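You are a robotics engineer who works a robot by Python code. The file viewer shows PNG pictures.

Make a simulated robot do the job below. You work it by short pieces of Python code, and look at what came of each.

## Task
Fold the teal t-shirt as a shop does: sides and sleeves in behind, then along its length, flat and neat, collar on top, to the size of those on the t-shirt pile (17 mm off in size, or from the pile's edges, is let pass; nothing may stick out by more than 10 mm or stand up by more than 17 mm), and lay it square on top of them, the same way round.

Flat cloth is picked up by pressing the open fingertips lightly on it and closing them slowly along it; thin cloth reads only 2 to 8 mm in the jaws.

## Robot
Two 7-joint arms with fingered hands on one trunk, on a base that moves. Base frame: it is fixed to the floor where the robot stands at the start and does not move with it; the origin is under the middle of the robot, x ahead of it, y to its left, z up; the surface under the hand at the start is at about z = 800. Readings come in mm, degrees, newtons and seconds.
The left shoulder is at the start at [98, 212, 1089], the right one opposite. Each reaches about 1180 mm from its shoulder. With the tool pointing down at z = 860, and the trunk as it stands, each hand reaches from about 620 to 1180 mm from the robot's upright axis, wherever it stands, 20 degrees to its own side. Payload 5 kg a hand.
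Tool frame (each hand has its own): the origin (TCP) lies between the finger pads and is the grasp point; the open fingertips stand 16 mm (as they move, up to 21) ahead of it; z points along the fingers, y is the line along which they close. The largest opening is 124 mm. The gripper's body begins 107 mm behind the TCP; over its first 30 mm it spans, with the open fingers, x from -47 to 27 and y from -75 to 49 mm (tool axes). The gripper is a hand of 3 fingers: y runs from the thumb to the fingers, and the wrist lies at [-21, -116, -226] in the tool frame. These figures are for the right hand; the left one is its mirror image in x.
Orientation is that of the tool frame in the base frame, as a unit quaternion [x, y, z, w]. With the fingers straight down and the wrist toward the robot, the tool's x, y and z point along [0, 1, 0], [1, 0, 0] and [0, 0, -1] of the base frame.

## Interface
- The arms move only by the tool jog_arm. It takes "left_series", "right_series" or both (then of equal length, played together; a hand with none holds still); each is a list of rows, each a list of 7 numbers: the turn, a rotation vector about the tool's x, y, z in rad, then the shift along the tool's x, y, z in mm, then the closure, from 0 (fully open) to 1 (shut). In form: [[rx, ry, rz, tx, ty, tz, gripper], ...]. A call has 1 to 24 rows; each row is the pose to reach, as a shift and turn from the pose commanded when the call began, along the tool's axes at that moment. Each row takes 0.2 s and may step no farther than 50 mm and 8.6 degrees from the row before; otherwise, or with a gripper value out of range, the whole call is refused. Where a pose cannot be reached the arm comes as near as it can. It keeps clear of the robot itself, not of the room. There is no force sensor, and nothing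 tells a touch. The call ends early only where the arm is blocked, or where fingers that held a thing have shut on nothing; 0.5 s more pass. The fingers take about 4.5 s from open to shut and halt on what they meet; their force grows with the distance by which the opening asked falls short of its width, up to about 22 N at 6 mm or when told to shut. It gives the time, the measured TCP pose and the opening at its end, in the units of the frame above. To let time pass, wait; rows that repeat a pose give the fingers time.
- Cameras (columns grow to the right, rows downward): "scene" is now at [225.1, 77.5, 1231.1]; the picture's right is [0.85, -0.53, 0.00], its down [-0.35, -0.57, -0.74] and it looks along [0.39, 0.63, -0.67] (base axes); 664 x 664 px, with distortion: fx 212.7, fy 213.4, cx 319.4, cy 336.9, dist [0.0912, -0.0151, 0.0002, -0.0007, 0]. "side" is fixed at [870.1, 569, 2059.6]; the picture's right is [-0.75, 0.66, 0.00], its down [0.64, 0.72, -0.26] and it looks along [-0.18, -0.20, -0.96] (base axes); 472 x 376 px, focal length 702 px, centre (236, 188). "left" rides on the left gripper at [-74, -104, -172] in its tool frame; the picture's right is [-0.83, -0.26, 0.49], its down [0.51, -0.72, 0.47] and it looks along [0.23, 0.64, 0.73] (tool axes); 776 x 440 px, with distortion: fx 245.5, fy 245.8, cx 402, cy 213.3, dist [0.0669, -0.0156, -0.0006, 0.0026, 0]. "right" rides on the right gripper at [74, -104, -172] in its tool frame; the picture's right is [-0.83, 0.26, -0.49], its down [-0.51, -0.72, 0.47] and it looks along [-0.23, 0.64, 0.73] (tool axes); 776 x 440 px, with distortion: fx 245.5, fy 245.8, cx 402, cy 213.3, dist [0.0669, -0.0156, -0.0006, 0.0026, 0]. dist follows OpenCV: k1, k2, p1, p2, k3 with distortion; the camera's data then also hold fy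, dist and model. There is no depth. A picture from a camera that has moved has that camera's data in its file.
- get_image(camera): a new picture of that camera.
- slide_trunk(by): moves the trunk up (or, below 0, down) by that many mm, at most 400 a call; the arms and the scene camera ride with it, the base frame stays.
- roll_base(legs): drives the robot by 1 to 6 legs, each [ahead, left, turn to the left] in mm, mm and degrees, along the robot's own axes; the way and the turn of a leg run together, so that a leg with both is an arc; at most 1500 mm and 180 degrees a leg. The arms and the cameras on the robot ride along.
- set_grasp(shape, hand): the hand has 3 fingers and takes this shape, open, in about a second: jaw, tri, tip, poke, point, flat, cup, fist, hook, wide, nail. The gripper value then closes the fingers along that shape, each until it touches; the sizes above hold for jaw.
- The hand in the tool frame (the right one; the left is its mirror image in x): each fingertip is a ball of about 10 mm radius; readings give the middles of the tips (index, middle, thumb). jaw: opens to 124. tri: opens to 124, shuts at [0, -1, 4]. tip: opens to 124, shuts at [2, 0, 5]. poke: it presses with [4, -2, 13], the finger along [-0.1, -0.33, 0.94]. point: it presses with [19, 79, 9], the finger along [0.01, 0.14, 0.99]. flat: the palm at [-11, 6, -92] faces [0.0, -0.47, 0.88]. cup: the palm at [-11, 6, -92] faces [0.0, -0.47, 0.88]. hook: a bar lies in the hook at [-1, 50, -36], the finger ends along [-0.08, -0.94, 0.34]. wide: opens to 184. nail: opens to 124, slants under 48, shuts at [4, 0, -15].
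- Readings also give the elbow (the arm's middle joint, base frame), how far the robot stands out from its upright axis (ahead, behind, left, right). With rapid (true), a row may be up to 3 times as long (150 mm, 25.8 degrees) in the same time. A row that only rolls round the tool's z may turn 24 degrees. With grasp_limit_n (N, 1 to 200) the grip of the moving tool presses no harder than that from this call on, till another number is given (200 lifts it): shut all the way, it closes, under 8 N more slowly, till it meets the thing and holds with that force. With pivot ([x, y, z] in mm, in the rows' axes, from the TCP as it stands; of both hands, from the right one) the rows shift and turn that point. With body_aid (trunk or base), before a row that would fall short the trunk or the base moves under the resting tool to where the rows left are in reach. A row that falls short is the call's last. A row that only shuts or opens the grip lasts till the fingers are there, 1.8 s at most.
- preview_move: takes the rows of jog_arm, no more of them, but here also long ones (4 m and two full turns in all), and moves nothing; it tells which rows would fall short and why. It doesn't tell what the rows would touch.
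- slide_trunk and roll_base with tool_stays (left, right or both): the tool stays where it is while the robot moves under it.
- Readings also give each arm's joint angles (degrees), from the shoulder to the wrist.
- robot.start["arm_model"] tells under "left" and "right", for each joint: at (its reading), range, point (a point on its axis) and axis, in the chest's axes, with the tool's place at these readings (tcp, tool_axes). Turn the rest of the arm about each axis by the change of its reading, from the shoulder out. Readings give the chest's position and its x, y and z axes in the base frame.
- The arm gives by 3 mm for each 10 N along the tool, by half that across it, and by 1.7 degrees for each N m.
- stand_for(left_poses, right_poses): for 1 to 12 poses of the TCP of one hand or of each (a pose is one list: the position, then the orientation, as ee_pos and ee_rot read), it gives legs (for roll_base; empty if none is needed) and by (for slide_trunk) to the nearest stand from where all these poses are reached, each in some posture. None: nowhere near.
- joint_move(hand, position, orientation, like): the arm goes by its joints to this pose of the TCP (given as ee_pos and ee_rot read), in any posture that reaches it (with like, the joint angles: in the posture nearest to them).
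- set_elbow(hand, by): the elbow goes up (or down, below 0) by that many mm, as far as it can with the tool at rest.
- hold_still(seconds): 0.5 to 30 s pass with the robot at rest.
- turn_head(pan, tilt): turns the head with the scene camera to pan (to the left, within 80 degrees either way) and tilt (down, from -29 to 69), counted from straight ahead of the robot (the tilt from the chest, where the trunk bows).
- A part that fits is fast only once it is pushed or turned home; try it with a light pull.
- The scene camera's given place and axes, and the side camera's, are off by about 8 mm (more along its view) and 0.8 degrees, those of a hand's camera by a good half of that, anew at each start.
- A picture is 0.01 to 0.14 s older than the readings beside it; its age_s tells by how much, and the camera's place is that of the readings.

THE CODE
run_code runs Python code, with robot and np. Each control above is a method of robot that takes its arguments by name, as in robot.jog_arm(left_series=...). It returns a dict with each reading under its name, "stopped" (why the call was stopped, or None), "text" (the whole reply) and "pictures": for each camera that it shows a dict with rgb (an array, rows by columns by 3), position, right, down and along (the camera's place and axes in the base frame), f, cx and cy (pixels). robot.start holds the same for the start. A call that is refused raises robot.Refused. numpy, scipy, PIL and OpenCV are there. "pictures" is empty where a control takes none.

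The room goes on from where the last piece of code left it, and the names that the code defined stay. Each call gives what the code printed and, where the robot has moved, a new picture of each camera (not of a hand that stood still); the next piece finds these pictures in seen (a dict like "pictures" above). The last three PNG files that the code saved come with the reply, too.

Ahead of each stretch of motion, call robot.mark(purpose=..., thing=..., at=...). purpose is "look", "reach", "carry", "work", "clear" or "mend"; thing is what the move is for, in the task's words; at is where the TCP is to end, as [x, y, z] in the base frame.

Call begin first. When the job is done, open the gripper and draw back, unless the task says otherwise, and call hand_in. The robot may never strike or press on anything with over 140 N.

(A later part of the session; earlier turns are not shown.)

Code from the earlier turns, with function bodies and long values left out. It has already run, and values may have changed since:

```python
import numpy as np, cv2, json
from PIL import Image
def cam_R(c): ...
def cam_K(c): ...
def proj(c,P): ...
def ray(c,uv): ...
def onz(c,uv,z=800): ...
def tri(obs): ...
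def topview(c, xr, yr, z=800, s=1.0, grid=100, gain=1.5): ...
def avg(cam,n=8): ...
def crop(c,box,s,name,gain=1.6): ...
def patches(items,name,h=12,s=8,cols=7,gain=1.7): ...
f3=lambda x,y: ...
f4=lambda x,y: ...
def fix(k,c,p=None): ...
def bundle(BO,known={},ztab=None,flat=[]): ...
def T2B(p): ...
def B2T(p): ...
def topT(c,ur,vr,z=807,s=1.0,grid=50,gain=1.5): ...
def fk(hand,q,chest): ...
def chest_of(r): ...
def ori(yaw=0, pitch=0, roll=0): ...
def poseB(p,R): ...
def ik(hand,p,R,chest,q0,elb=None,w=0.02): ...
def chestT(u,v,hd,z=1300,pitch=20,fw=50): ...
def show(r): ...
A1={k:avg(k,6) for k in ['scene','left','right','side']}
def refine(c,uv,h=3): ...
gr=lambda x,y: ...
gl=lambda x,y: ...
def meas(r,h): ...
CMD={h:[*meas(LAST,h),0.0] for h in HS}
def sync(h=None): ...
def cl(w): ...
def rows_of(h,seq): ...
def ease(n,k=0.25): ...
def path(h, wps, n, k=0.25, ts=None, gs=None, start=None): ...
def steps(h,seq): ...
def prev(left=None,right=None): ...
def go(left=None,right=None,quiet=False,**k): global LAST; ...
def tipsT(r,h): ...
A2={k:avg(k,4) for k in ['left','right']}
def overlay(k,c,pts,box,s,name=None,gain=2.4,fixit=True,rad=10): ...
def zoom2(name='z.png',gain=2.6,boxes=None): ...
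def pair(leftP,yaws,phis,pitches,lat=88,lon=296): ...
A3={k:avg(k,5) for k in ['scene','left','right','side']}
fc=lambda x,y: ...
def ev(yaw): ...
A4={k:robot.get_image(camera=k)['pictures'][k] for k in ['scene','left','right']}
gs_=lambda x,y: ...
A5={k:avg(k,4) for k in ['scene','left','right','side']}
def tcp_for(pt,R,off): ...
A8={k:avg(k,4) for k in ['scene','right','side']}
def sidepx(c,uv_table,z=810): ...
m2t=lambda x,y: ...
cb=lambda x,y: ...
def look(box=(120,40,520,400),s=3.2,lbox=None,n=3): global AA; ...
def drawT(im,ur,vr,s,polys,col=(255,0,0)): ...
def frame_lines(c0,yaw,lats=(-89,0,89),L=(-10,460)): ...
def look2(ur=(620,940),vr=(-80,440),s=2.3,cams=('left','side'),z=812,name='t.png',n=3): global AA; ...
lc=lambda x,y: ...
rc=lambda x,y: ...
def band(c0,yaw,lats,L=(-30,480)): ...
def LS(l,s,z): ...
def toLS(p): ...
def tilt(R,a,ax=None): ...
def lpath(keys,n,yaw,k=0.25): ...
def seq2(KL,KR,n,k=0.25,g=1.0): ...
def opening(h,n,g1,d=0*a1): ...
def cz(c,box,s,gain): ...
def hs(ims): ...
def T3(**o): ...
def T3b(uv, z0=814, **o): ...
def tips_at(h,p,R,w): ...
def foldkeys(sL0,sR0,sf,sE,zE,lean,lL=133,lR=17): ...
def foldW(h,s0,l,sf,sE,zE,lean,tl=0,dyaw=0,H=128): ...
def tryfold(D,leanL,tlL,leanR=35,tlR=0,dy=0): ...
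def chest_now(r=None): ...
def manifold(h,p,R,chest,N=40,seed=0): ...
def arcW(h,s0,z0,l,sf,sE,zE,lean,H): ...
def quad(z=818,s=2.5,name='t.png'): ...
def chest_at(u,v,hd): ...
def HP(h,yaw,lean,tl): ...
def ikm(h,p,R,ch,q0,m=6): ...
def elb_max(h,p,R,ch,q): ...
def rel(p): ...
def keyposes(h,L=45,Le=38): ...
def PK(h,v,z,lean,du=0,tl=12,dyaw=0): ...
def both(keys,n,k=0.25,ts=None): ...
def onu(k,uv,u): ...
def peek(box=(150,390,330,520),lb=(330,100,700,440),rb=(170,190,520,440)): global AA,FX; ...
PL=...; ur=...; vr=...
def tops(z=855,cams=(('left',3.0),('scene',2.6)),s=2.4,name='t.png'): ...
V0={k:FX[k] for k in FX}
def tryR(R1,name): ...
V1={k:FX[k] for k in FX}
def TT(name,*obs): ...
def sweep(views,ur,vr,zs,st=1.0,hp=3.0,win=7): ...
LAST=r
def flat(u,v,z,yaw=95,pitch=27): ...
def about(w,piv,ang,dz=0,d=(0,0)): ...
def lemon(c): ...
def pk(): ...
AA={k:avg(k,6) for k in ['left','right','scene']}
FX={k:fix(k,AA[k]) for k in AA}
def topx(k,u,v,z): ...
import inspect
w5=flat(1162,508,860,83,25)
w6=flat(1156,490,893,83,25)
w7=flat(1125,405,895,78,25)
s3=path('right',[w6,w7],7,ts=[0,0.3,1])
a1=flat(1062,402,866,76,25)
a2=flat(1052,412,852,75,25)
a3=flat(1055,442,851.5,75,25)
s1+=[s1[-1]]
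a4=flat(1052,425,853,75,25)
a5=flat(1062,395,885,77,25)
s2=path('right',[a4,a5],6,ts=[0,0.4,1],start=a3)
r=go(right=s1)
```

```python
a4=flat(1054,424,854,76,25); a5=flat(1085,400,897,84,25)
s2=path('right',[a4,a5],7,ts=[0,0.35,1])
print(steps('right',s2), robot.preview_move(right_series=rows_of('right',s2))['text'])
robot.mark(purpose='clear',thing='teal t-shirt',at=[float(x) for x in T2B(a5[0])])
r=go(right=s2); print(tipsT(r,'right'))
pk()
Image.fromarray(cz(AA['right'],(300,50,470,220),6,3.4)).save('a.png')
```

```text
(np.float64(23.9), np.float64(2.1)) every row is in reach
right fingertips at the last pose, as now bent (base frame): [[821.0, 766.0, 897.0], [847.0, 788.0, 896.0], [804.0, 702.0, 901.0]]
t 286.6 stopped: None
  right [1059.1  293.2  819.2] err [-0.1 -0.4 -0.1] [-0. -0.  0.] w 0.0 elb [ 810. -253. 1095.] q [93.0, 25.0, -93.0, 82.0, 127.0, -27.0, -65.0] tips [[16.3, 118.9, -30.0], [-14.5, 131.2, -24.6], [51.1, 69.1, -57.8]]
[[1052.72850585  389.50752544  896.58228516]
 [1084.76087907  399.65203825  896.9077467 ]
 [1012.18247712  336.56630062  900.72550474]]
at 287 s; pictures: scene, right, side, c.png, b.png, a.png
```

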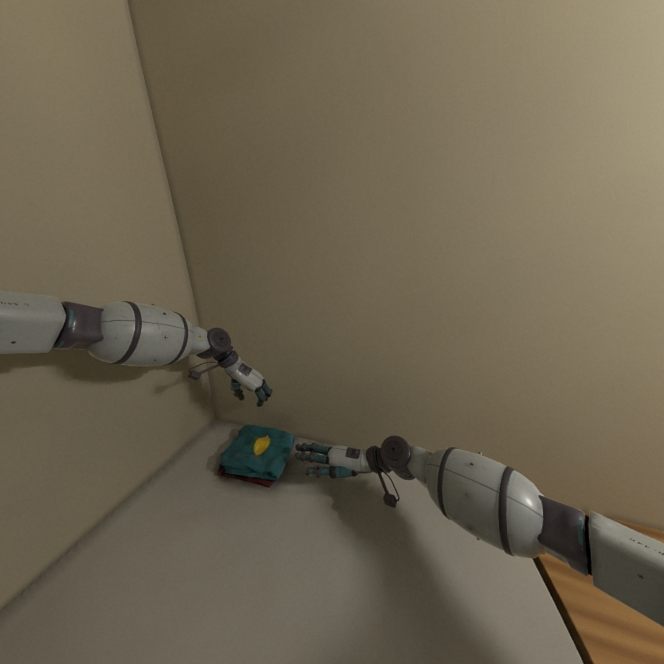

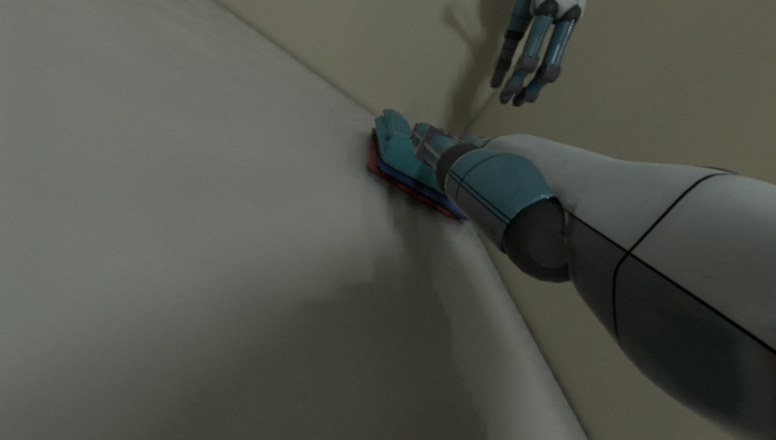

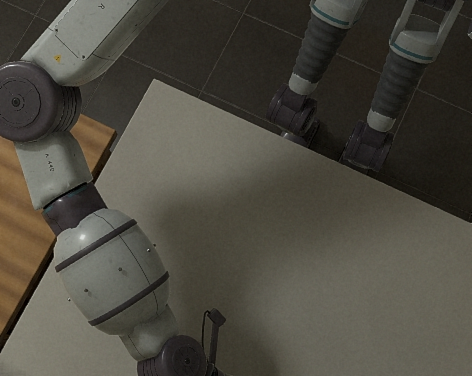

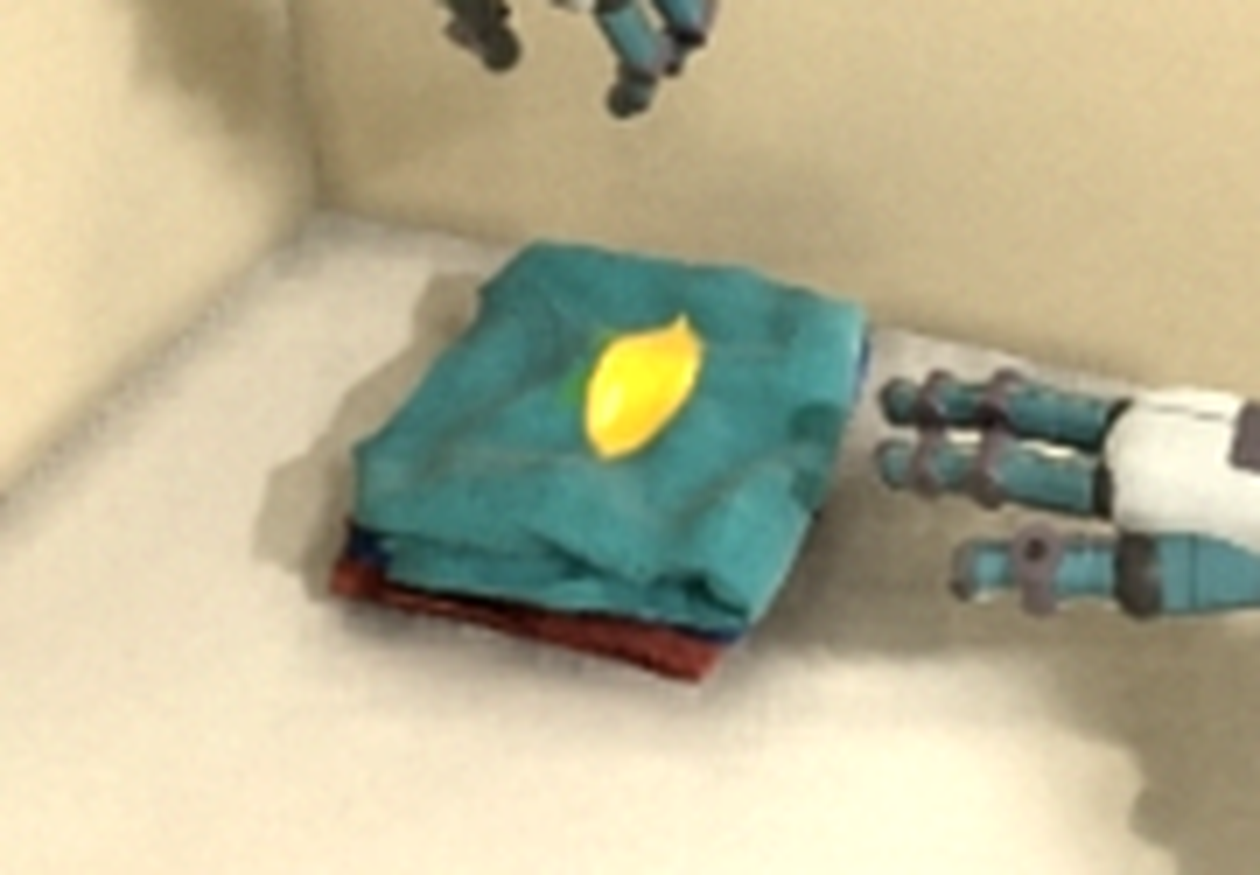

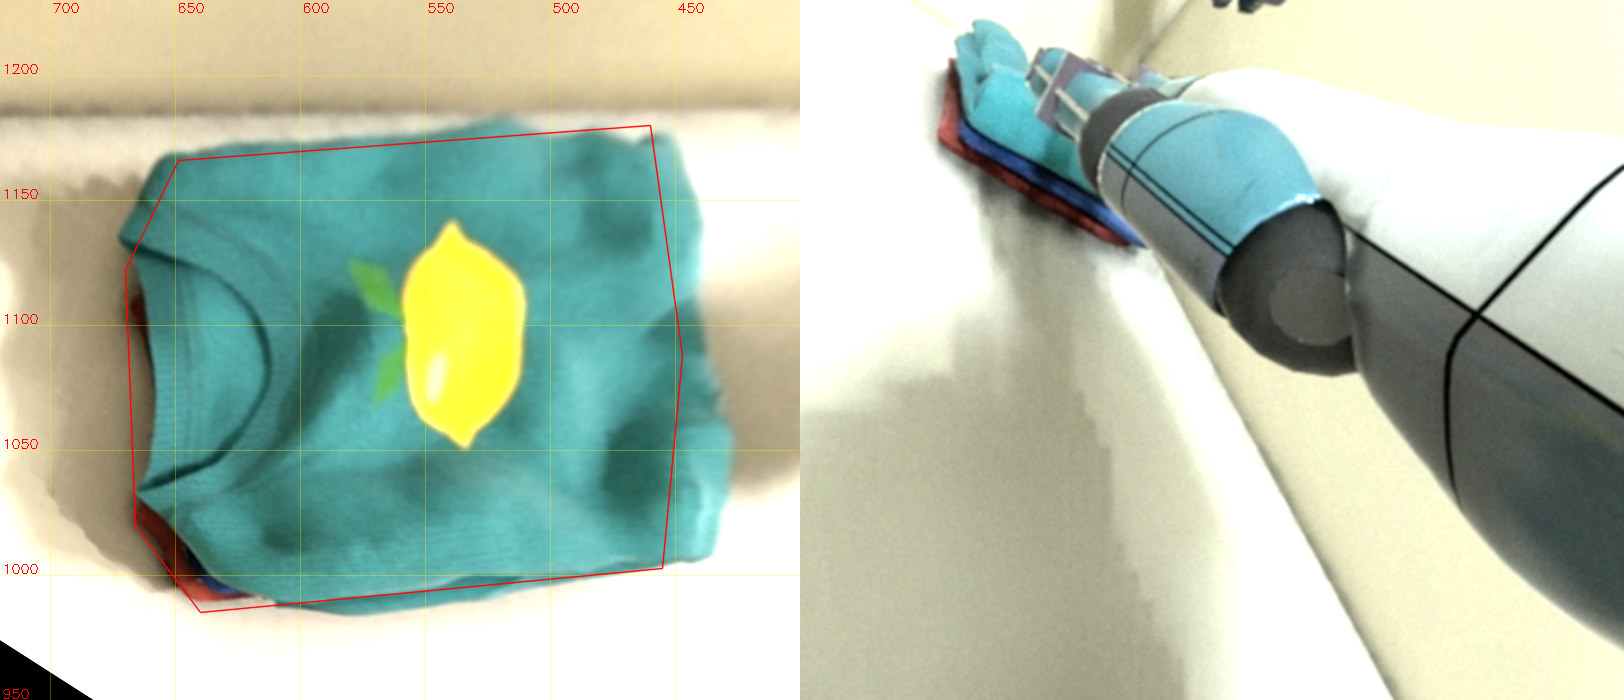

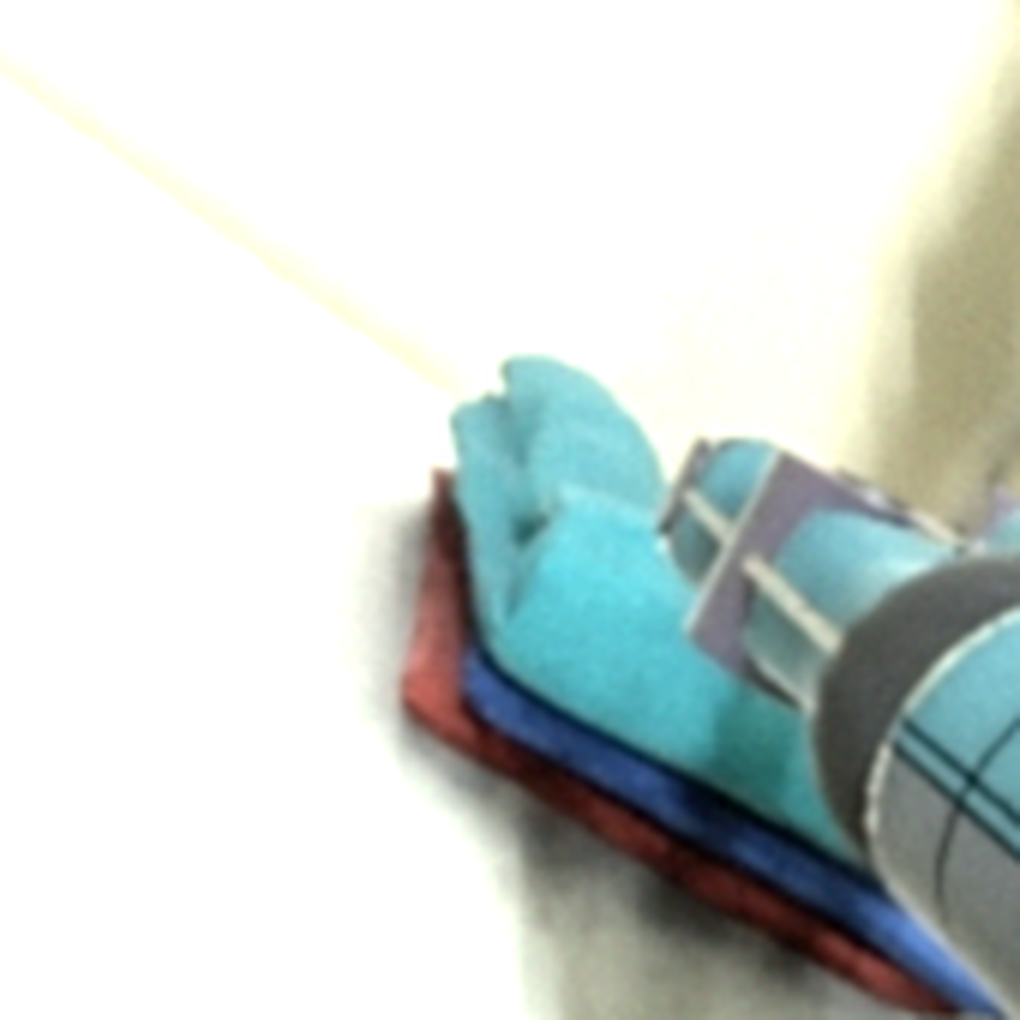

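```python
import os,glob
def ispic(x): return isinstance(x,dict) and 'rgb' in x
for k,v in list(globals().items()):
    if ispic(v): print(k,'pic',v['rgb'].shape,B2T(np.array(v['position'],float)).round(0))
    elif isinstance(v,dict):
        for kk,vv in v.items():
            if ispic(vv): print(k,kk,vv['rgb'].shape,B2T(np.array(vv['position'],float)).round(0))
            elif isinstance(vv,dict) and kk=='pictures':
                for k3,v3 in vv.items(): print(k,kk,k3,B2T(np.array(v3['position'],float)).round(0))
print(sorted(glob.glob('*.png')))
```

```text
seen scene (664, 664, 3) [ 560.  164. 1463.]
seen right (440, 776, 3) [967. 136. 931.]
seen left (440, 776, 3) [ 999.  657. 1152.]
seen side (376, 472, 3) [1022.  189. 2060.]
st pictures scene [ 238.  -15. 1231.]
st pictures right [ 604.  -49. 1196.]
st pictures left [ 520.  391. 1269.]
st pictures side [1022.  189. 2060.]
P0 scene (664, 664, 3) [ 238.  -15. 1231.]
P0 right (440, 776, 3) [ 604.  -49. 1196.]
P0 left (440, 776, 3) [ 520.  391. 1269.]
P0 side (376, 472, 3) [1022.  189. 2060.]
A0 scene (664, 664, 3) [ 238.  -15. 1231.]
A0 left (440, 776, 3) [ 520.  391. 1269.]
A0 right (440, 776, 3) [ 604.  -49. 1196.]
A0 side (376, 472, 3) [1022.  189. 2060.]
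cs pic (664, 664, 3) [ 369.   44. 1466.]
A1 scene (664, 664, 3) [ 377.   43. 1463.]
A1 left (440, 776, 3) [ 434.  579. 1449.]
A1 right (440, 776, 3) [ 715.  230. 1376.]
A1 side (376, 472, 3) [1022.  189. 2060.]
A2 left (440, 776, 3) [ 885.  354. 1057.]
A2 right (440, 776, 3) [ 945.  191. 1057.]
c pic (440, 776, 3) [971. 276. 903.]
A3 scene (664, 664, 3) [ 377.   43. 1462.]
A3 left (440, 776, 3) [ 882.  322. 1067.]
A3 right (440, 776, 3) [ 919.  170. 1139.]
A3 side (376, 472, 3) [1022.  189. 2060.]
cL pic (440, 776, 3) [ 876.  321. 1069.]
A4 scene (664, 664, 3) [ 377.   43. 1462.]
A4 left (440, 776, 3) [ 966.  261. 1356.]
A4 right (440, 776, 3) [ 964.  139. 1442.]
cr pic (440, 776, 3) [ 526.  -23. 1032.]
A5 scene (664, 664, 3) [ 377.   43. 1462.]
A5 left (440, 776, 3) [594. 260. 987.]
A5 right (440, 776, 3) [ 582.  149. 1096.]
A5 side (376, 472, 3) [1022.  189. 2060.]
A6 scene (664, 664, 3) [ 377.   43. 1461.]
A6 left (440, 776, 3) [589. 244. 982.]
A6 right (440, 776, 3) [ 617.  -37. 1076.]
A6 side (376, 472, 3) [1022.  189. 2060.]
A7 right (440, 776, 3) [ 656. -205.  990.]
A7 side (376, 472, 3) [1022.  189. 2060.]
A8 scene (664, 664, 3) [ 377.   43. 1463.]
A8 right (440, 776, 3) [ 637.  -18. 1053.]
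A8 side (376, 472, 3) [1022.  189. 2060.]
AA left (440, 776, 3) [ 999.  657. 1152.]
AA right (440, 776, 3) [967. 136. 931.]
AA scene (664, 664, 3) [ 560.  164. 1463.]
csd pic (376, 472, 3) [1025.  187. 2062.]
clf pic (440, 776, 3) [ 514.  449. 1032.]
FX left (440, 776, 3) [ 996.  661. 1154.]
FX right (440, 776, 3) [964. 142. 929.]
FX scene (664, 664, 3) [ 551.  166. 1467.]
S0 scene (664, 664, 3) [ 238.  -15. 1231.]
S0 right (440, 776, 3) [ 604.  -49. 1196.]
S0 left (440, 776, 3) [ 520.  391. 1269.]
S0 side (376, 472, 3) [1022.  189. 2060.]
r0 pictures side [1022.  189. 2060.]
V0 left (440, 776, 3) [1024.  472. 1110.]
V0 right (440, 776, 3) [ 948.  266. 1041.]
V0 scene (664, 664, 3) [ 551.  166. 1467.]
V1 left (440, 776, 3) [1006.  666. 1081.]
V1 right (440, 776, 3) [ 897.  462. 1053.]
V1 scene (664, 664, 3) [ 552.  166. 1466.]
L0 pic (440, 776, 3) [1024.  472. 1110.]
R0_ pic (440, 776, 3) [ 948.  266. 1041.]
S0_ pic (664, 664, 3) [ 551.  166. 1467.]
L1 pic (440, 776, 3) [1006.  666. 1081.]
R1_ pic (440, 776, 3) [ 897.  462. 1053.]
V2 left (440, 776, 3) [1006.  669. 1081.]
V2 right (440, 776, 3) [ 879.  394. 1066.]
V2 scene (664, 664, 3) [ 552.  166. 1466.]
L2 pic (440, 776, 3) [1006.  669. 1081.]
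R2_ pic (440, 776, 3) [ 879.  394. 1066.]
V3 left (440, 776, 3) [ 996.  661. 1154.]
V3 right (440, 776, 3) [1016.  362.  888.]
V3 scene (664, 664, 3) [ 551.  166. 1466.]
V4 left (440, 776, 3) [ 996.  661. 1154.]
V4 right (440, 776, 3) [848. 358. 940.]
V4 scene (664, 664, 3) [ 551.  166. 1467.]
V5 left (440, 776, 3) [ 996.  661. 1154.]
V5 right (440, 776, 3) [956. 289. 957.]
V5 scene (664, 664, 3) [ 552.  166. 1467.]
['a.png', 'b.png', 'c.png', 'd.png', 'o_left.png', 'o_right.png', 'p.png', 'pile.png', 'pl.png', 'pr.png', 'r0.png', 's.png', 's0.png', 'side0.png', 't.png', 't2.png', 'top_left.png', 'top_scene.png', 'top_side.png', 'z.png']
at 287 s; pictures: none, as the robot has not moved
```

```python
print(ur,vr)
ims=[]
for nm,k,c in [('A2','left',A2['left']),('A3','left',A3['left']),('A4','left',A4['left']),('A1','left',A1['left']),('A4','right',A4['right']),('A2','right',A2['right'])]:
    im=drawT(topT(fix(k,c),ur,vr,836,1.7,50,2.6),ur,vr,1.7,PL); cv2.putText(im,nm+k,(5,im.shape[0]-8),0,0.6,(0,0,255),2); ims.append(im)
Image.fromarray(np.vstack([np.hstack(ims[:3]),np.hstack(ims[3:])])).save('t.png')
for f in ['pile.png','pl.png','pr.png','p.png']: print(f,Image.open(f).size,os.path.getmtime(f))
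print(os.getcwd())
```

```text
(950, 1230) (400, 720)
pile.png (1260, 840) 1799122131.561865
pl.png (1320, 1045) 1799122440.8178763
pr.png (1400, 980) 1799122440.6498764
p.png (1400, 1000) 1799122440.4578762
/workdir/runs/start0
at 287 s; pictures: t.png
```

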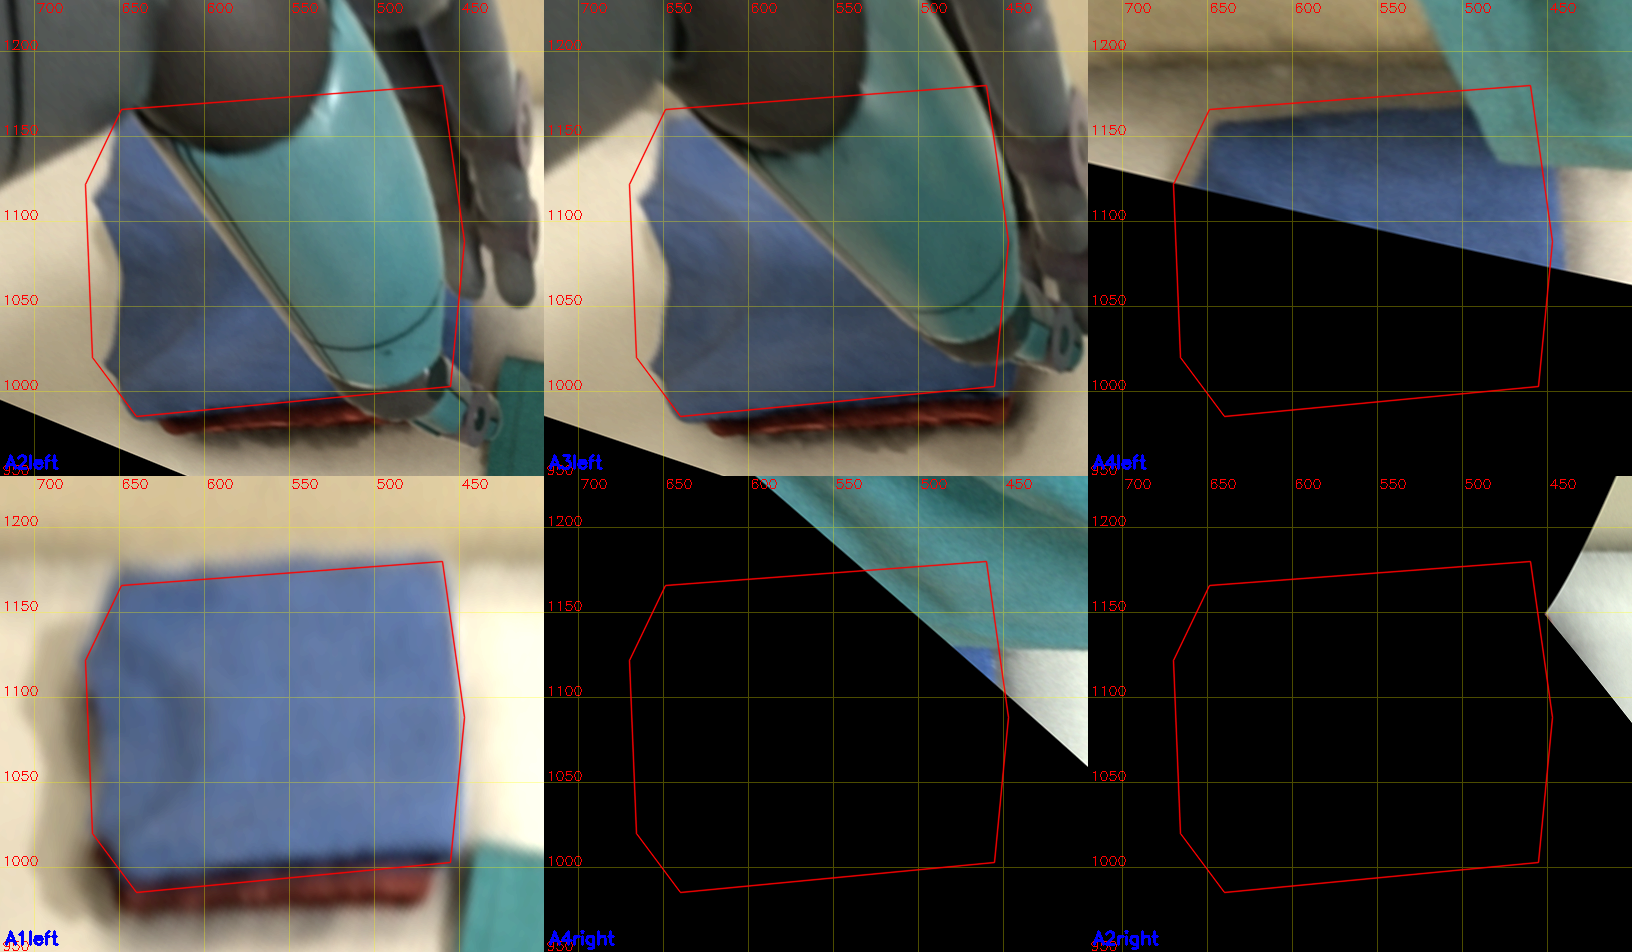

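```python
ims=[]
for nm,k,c,z in [('A1','scene',A1['scene'],836),('A5','scene',A5['scene'],836),('A8','scene',A8['scene'],836),('V0','scene',V0['scene'],836),('V0','left',V0['left'],850),('V1','left',V1['left'],850)]:
    im=drawT(topT(fix(k,c),ur,vr,z,1.7,50,2.6),ur,vr,1.7,PL); cv2.putText(im,nm+k,(5,im.shape[0]-8),0,0.6,(0,0,255),2); ims.append(im)
Image.fromarray(np.vstack([np.hstack(ims[:3]),np.hstack(ims[3:])])).save('t.png')
Image.open('pl.png').save('d.png')
Image.open('pile.png').save('z.png')
```

```text
at 287 s; pictures: t.png, d.png, z.png
```

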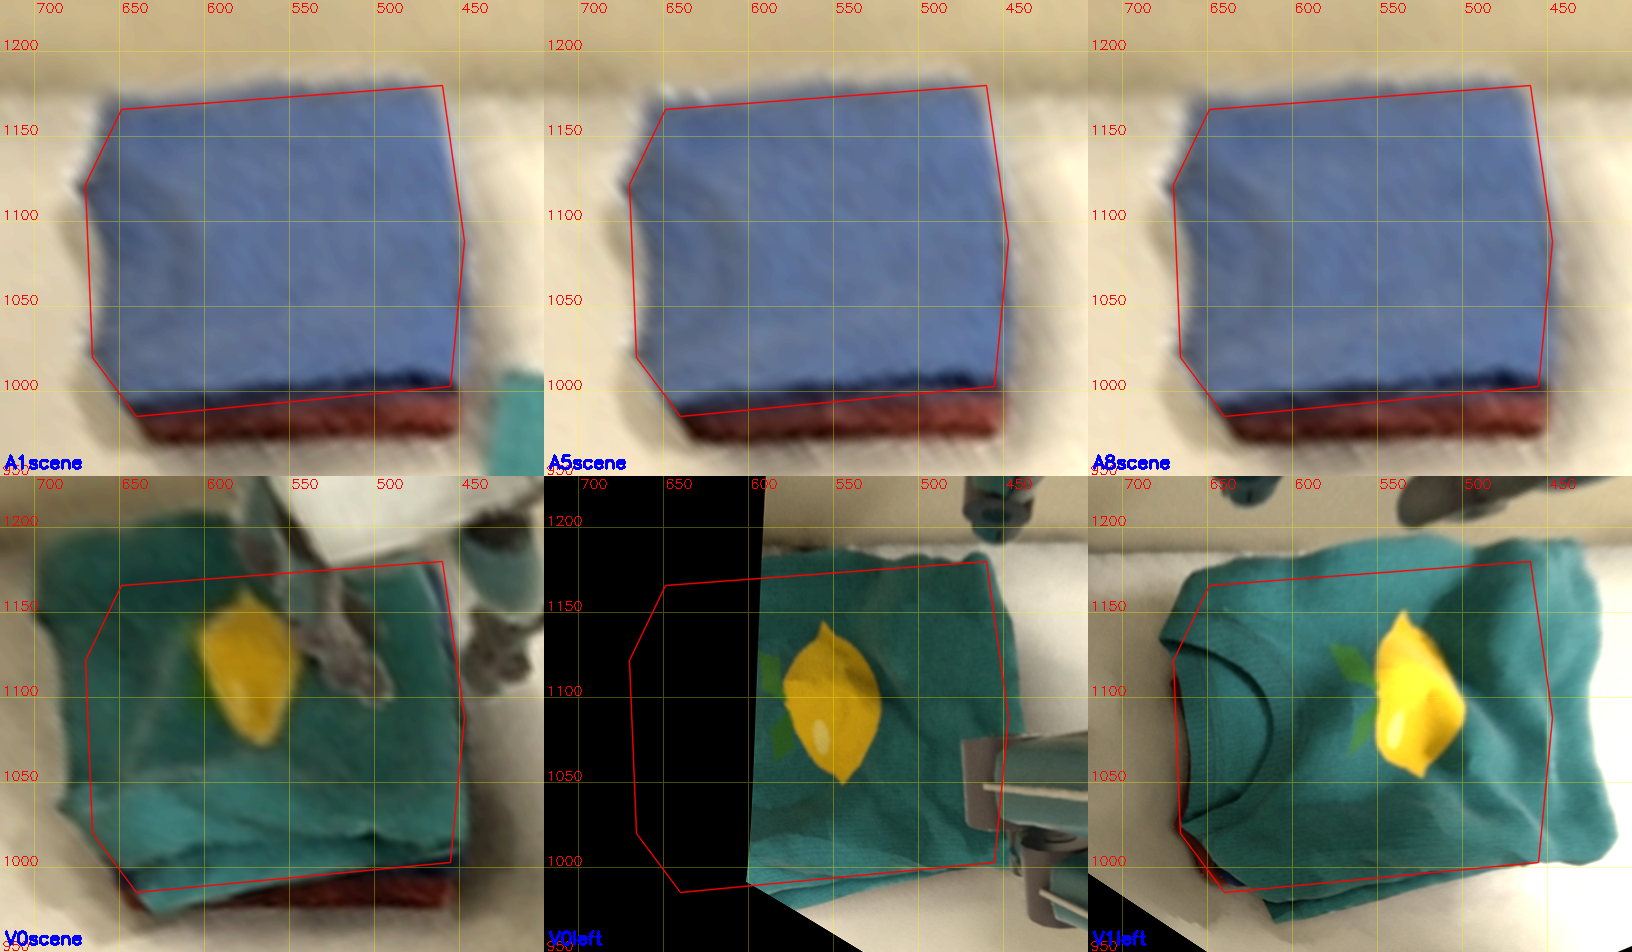

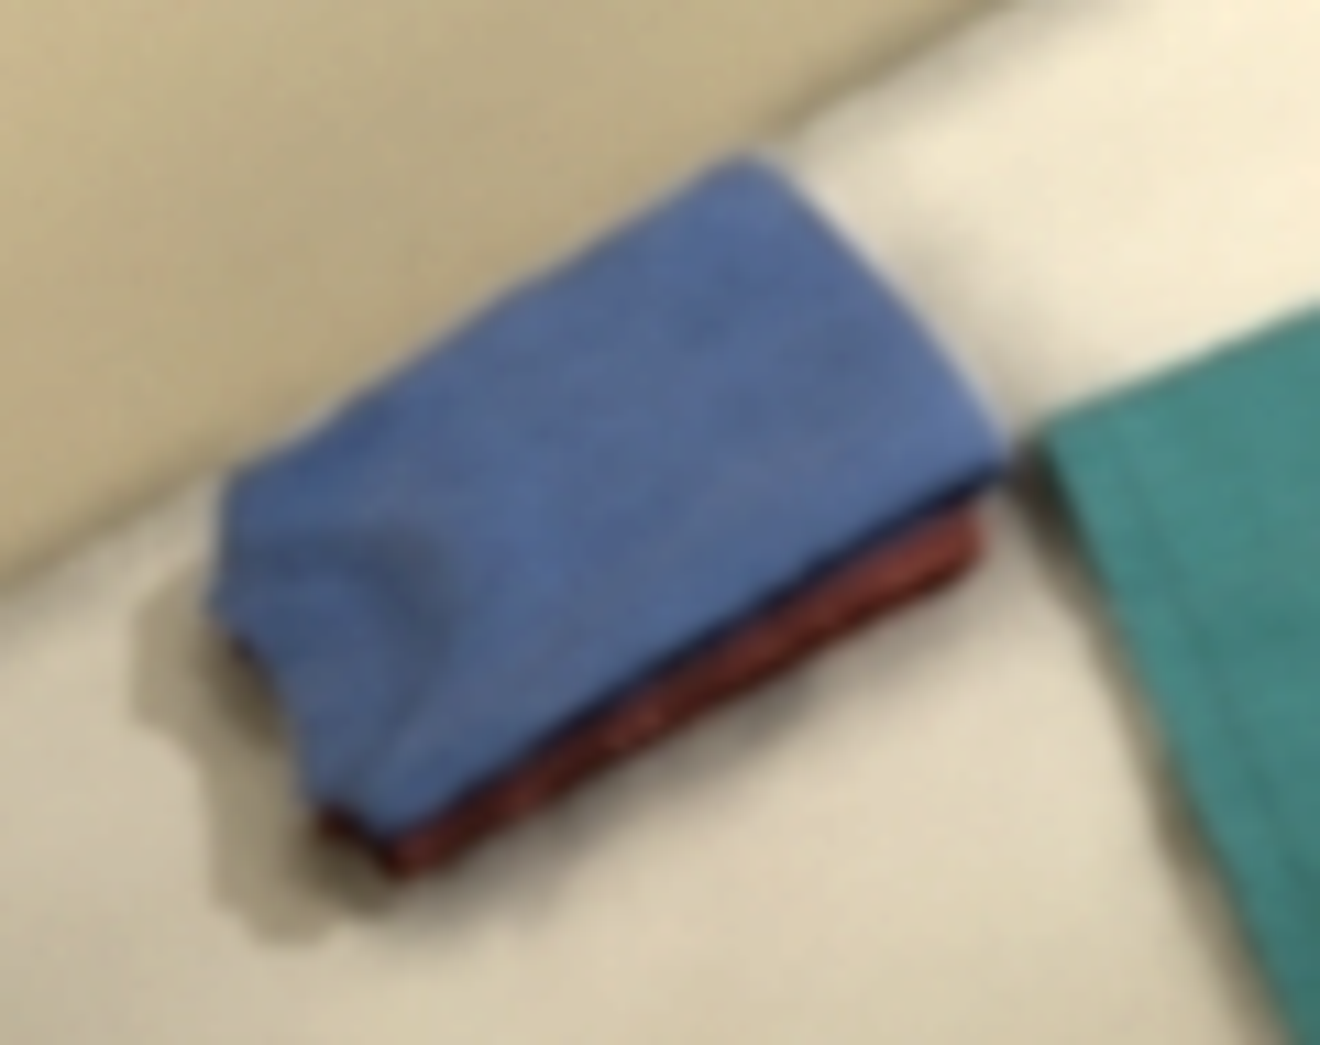

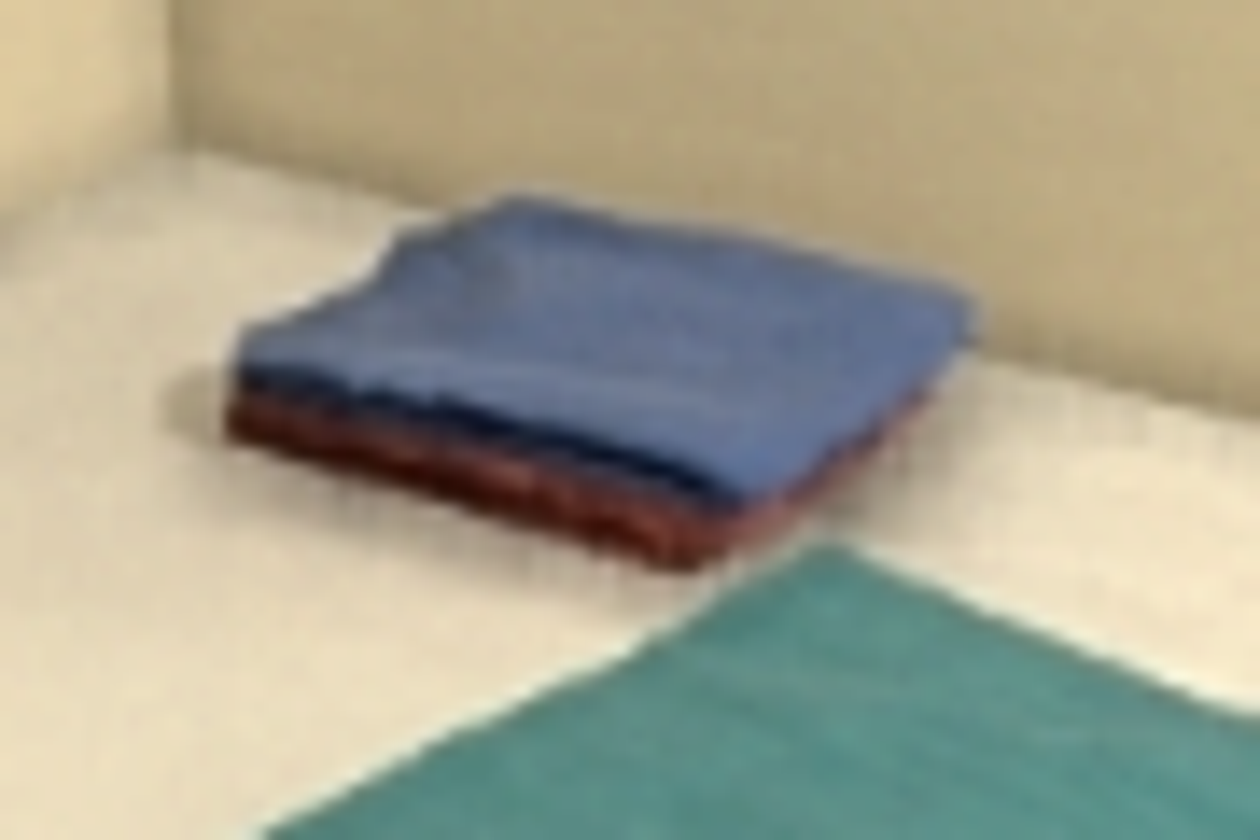

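```python
AA={k:avg(k,6) for k in ['left','right','scene']}; FX={k:fix(k,AA[k]) for k in AA}
u2,v2=(970,1200),(400,560)
ims=[]
for k,z,g in [('left',850,3),('scene',850,2.6),('left',872,3),('scene',872,2.6)]:
    im=drawT(topT(FX[k],u2,v2,z,2.6,20,g),u2,v2,2.6,PL); cv2.putText(im,k+str(z),(5,im.shape[0]-8),0,0.6,(0,0,255),2); ims.append(im)
Image.fromarray(np.hstack(ims)).save('t.png')
# near side face as seen by scene and right cameras, drawn on the plane u=1005
def sideview(k,u,v3=(410,700),z3=(795,900),s=5,g=2.8):
    vv,zz=np.meshgrid(np.arange(v3[1],v3[0],-1/s),np.arange(z3[1],z3[0],-1/s))
    uu=u(vv) if callable(u) else np.full_like(vv,u)
    P=np.stack([uu,vv,zz],-1).reshape(-1,3)
    o=T2B(np.zeros(3)); M=np.array([T2B(e)-o for e in np.eye(3)])
    px=proj(FX[k],P@M+o).reshape(vv.shape+(2,)).astype(np.float32)
    im=cv2.remap(np.clip(FX[k]['rgb'].astype(np.float32)*g,0,255).astype(np.uint8),px[...,0],px[...,1],cv2.INTER_CUBIC)
    for z in range(800,900,10):
        y=int((z3[1]-z)*s); cv2.line(im,(0,y),(im.shape[1],y),(255,255,0) if z%20 else (255,120,0),1); cv2.putText(im,str(z),(2,y-2),0,0.45,(255,0,0),1)
    for v in range(420,700,20):
        x=int((v3[1]-v)*s); cv2.line(im,(x,0),(x,im.shape[0]),(255,255,0),1); cv2.putText(im,str(v),(x+2,12),0,0.45,(255,0,0),1)
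    return im
f=lambda v:1007-(v-440)*0.085
Image.fromarray(np.vstack([sideview('scene',f),sideview('right',f,g=3.2)])).save('s.png')
```

```text
at 287 s; pictures: t.png, s.png
```

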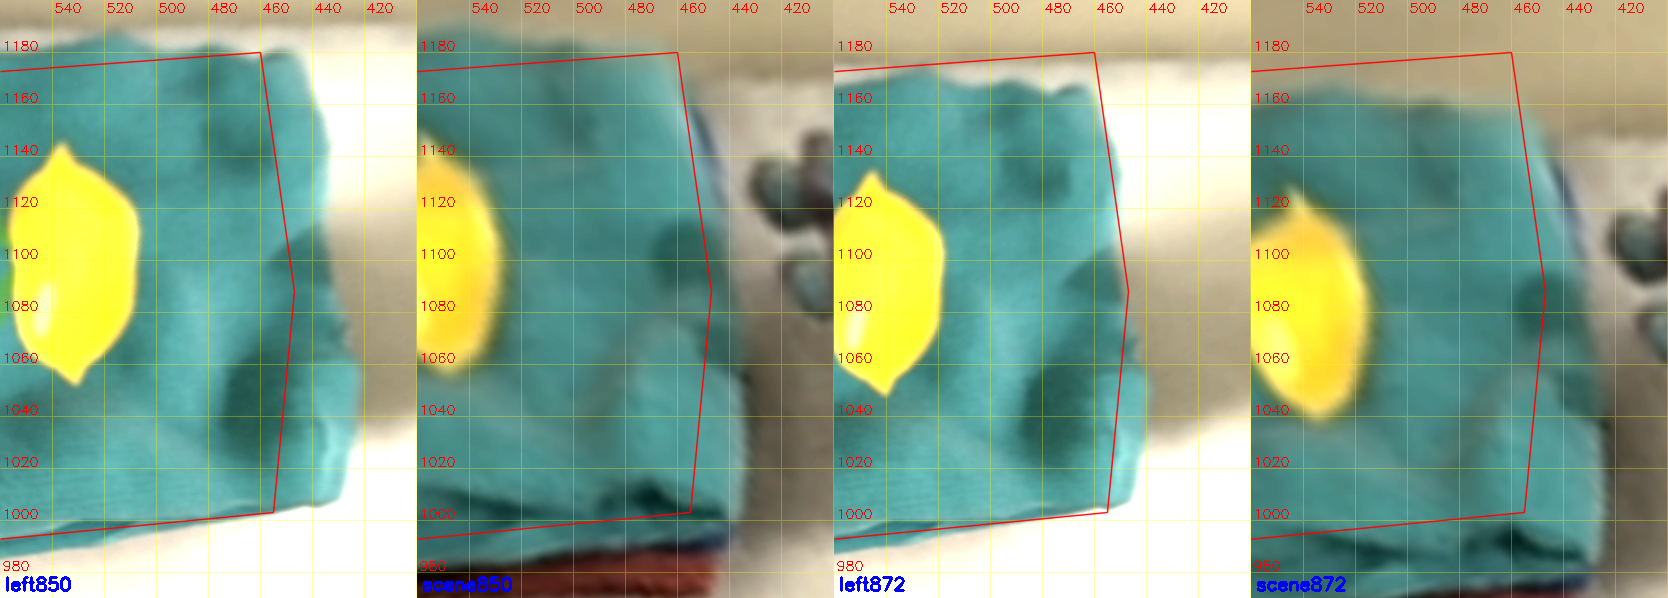

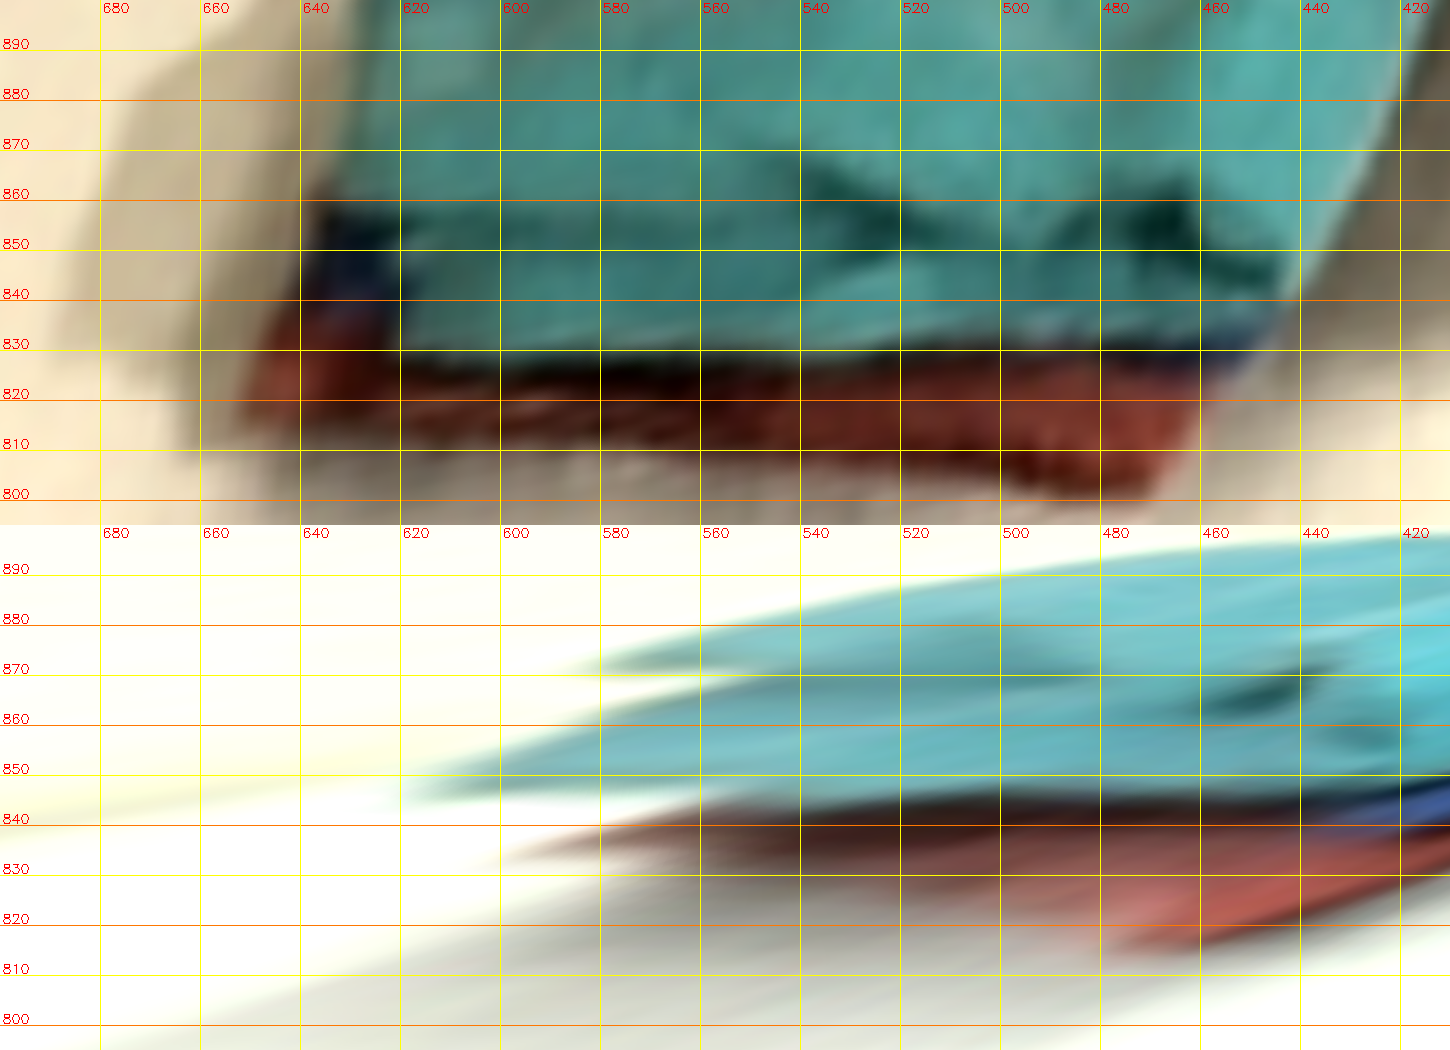

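```python
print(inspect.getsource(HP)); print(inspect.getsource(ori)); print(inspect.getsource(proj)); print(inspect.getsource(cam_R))
W0=dict(FX)   # present views
camT=np.array([-74,-104,-172.]); axT=np.array([[-0.83,-0.26,0.49],[0.51,-0.72,0.47],[0.23,0.64,0.73]])
def fakecam(p,R):
    d=dict(FX['left']); o=T2B(np.zeros(3))
    d['position']=T2B(p+R@camT)
    for a,x in zip(['right','down','along'],axT): d[a]=T2B(R@x)-o
    return d
im=np.clip(AA['left']['rgb'].astype(float)*2.5,0,255).astype(np.uint8).copy()
for (yaw,lean,tilt,cam),col in zip([(5,12,20,(996,661,1154)),(5,28,20,(915,500,1165)),(15,30,20,(900,480,1160)),(5,20,20,(950,470,1170))],[(255,0,0),(0,255,0),(0,0,255),(255,0,255)]):
    R=HP('left',yaw,lean,tilt); p=np.array(cam)-R@camT; d=fakecam(p,R)
    q=np.array([proj(d,T2B(np.array([a[0],a[1],862.]))) for a in PL[0]]).round().astype(np.int32)
    cv2.polylines(im,[q],True,col,1); print(yaw,lean,tilt,p.round(0),'wrist',(p+R@np.array([21,-116,-226])).round(0))
Image.fromarray(im).resize((1552,880)).save('t.png')
print(B2T(LAST['left_elbow']).round(0),LAST['left_joint angles'])
```

```text
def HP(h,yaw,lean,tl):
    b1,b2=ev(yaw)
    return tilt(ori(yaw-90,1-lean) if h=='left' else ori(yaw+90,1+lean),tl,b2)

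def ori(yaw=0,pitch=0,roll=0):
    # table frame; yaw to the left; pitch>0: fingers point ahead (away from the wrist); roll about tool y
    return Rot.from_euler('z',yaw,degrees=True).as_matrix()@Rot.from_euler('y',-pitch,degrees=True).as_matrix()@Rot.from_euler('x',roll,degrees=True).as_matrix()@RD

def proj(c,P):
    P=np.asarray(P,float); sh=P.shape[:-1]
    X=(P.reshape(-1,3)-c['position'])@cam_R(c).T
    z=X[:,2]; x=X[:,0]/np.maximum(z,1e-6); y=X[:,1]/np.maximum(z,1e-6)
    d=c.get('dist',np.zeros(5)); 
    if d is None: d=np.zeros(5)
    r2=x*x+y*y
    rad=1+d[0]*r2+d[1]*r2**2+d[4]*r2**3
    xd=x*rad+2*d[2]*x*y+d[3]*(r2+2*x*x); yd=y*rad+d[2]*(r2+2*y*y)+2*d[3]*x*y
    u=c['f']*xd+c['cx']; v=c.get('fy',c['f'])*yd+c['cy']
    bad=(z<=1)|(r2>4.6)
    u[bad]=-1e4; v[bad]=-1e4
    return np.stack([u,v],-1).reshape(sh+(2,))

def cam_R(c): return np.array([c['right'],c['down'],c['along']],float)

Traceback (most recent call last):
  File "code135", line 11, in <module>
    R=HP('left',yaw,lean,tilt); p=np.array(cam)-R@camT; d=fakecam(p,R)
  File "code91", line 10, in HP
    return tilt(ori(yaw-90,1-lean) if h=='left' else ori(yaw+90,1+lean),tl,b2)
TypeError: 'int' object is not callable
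at 287 s; pictures: none, as the robot has not moved
```

```python
import linecache,re
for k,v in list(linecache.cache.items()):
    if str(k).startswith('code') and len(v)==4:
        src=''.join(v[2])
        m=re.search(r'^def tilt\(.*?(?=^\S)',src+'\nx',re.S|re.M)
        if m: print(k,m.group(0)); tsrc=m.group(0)
exec(tsrc)
print(np.allclose(HP('left',5,12,20),CMD['left'][1]))
for (yw,ln,tl,cm),col in zip([(5,12,20,(996,661,1154)),(5,28,20,(915,500,1165)),(15,30,20,(900,480,1160)),(5,20,20,(950,470,1170))],[(255,0,0),(0,255,0),(0,0,255),(255,0,255)]):
    R=HP('left',yw,ln,tl); p=np.array(cm)-R@camT; d=fakecam(p,R)
    q=np.array([proj(d,T2B(np.array([a[0],a[1],862.]))) for a in PL[0]]).round().astype(np.int32)
    cv2.polylines(im,[q],True,col,1); print(yw,ln,tl,p.round(0),'wrist',(p+R@np.array([21,-116,-226])).round(0))
Image.fromarray(im).resize((1552,880)).save('t.png')
print(B2T(LAST['left_elbow']).round(0),LAST['left_joint angles'])
```

```text
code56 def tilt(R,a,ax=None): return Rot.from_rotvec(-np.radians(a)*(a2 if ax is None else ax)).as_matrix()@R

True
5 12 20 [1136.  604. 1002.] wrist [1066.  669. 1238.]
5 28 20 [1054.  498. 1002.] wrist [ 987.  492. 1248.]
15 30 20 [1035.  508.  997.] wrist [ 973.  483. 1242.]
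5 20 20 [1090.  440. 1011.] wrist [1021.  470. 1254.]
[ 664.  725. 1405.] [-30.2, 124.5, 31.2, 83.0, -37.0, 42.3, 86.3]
at 287 s; pictures: t.png
```

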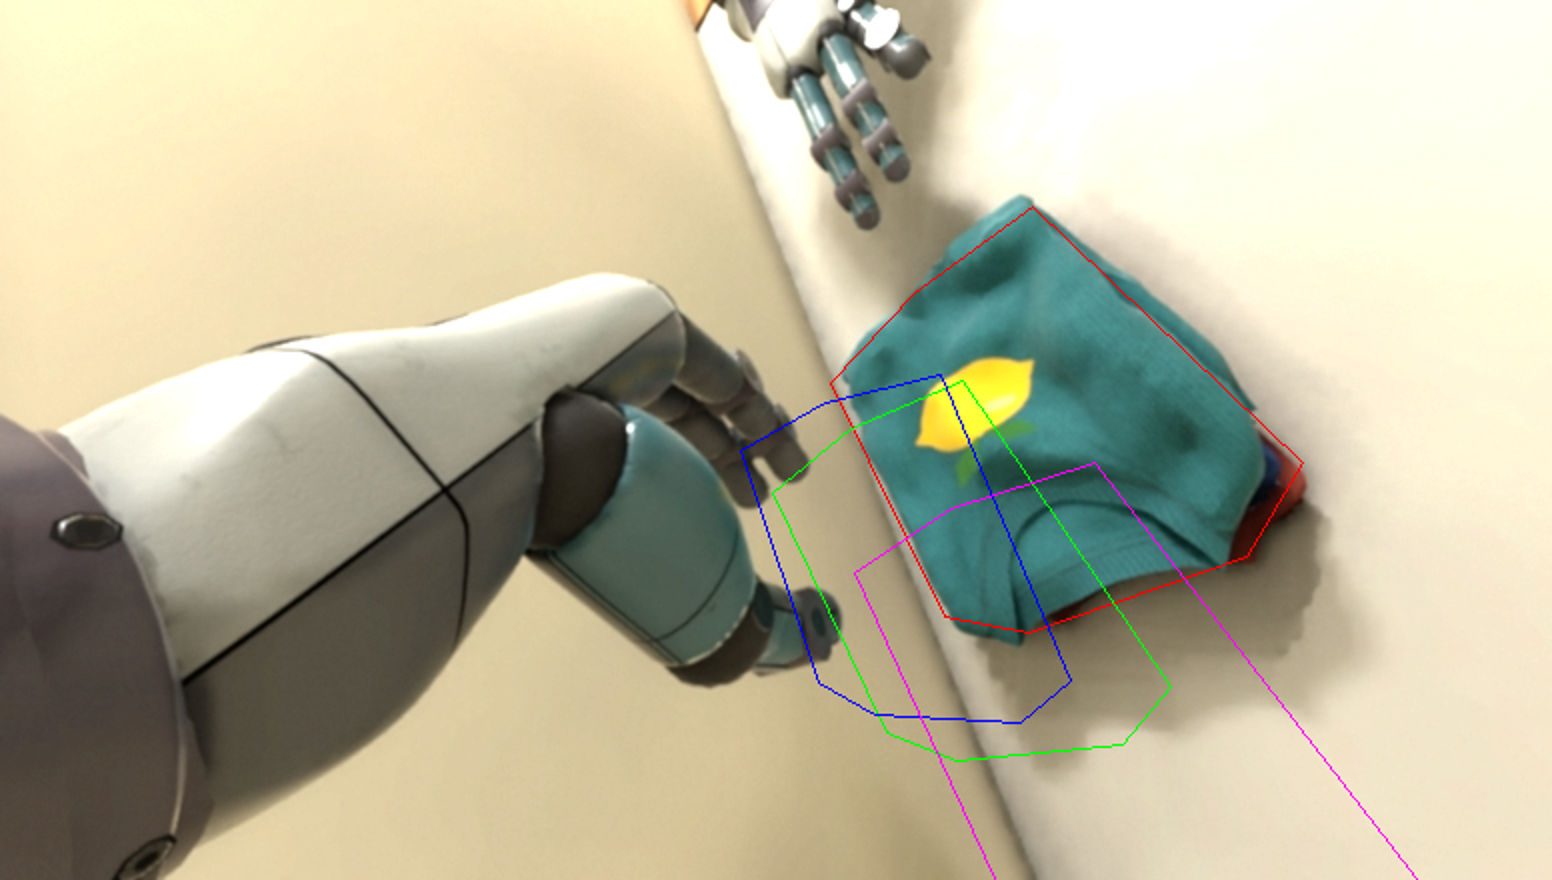

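```python
im=np.clip(AA['left']['rgb'].astype(float)*2.5,0,255).astype(np.uint8).copy()
for (yw,ln,tl,cm),col in zip([(5,30,32,(900,485,1160)),(5,34,30,(915,460,1160)),(5,30,38,(870,490,1140))],[(255,0,0),(0,255,0),(0,0,255)]):
    R=HP('left',yw,ln,tl); p=np.array(cm)-R@camT; d=fakecam(p,R)
    q=np.array([proj(d,T2B(np.array([a[0],a[1],862.]))) for a in PL[0]]).round().astype(np.int32)
    cv2.polylines(im,[q],True,col,1); print(yw,ln,tl,p.round(0),'wrist',(p+R@np.array([21,-116,-226])).round(0))
    s=path('left',[(p,R,CMD['left'][2])],9)
    print(steps('left',s),robot.preview_move(left_series=rows_of('left',s))['text'])
Image.fromarray(im).resize((1552,880)).save('t.png')
```

```text
5 30 32 [1069.  492. 1029.] wrist [ 954.  474. 1255.]
(np.float64(17.8), np.float64(2.9)) every row is in reach
left fingertips at the last pose, as now bent (base frame): [[813.0, 843.0, 1006.0], [831.0, 854.0, 1020.0], [774.0, 892.0, 1042.0]]
5 34 30 [1078.  481. 1023.] wrist [ 973.  446. 1252.]
(np.float64(18.3), np.float64(3.3)) every row is in reach
left fingertips at the last pose, as now bent (base frame): [[825.0, 838.0, 998.0], [844.0, 849.0, 1011.0], [787.0, 884.0, 1038.0]]
5 30 38 [1052.  498. 1027.] wrist [ 913.  478. 1240.]
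(np.float64(18.4), np.float64(3.4)) every row is in reach
left fingertips at the last pose, as now bent (base frame): [[797.0, 844.0, 1005.0], [814.0, 853.0, 1021.0], [755.0, 891.0, 1039.0]]
at 287 s; pictures: scene, side, t.png
```

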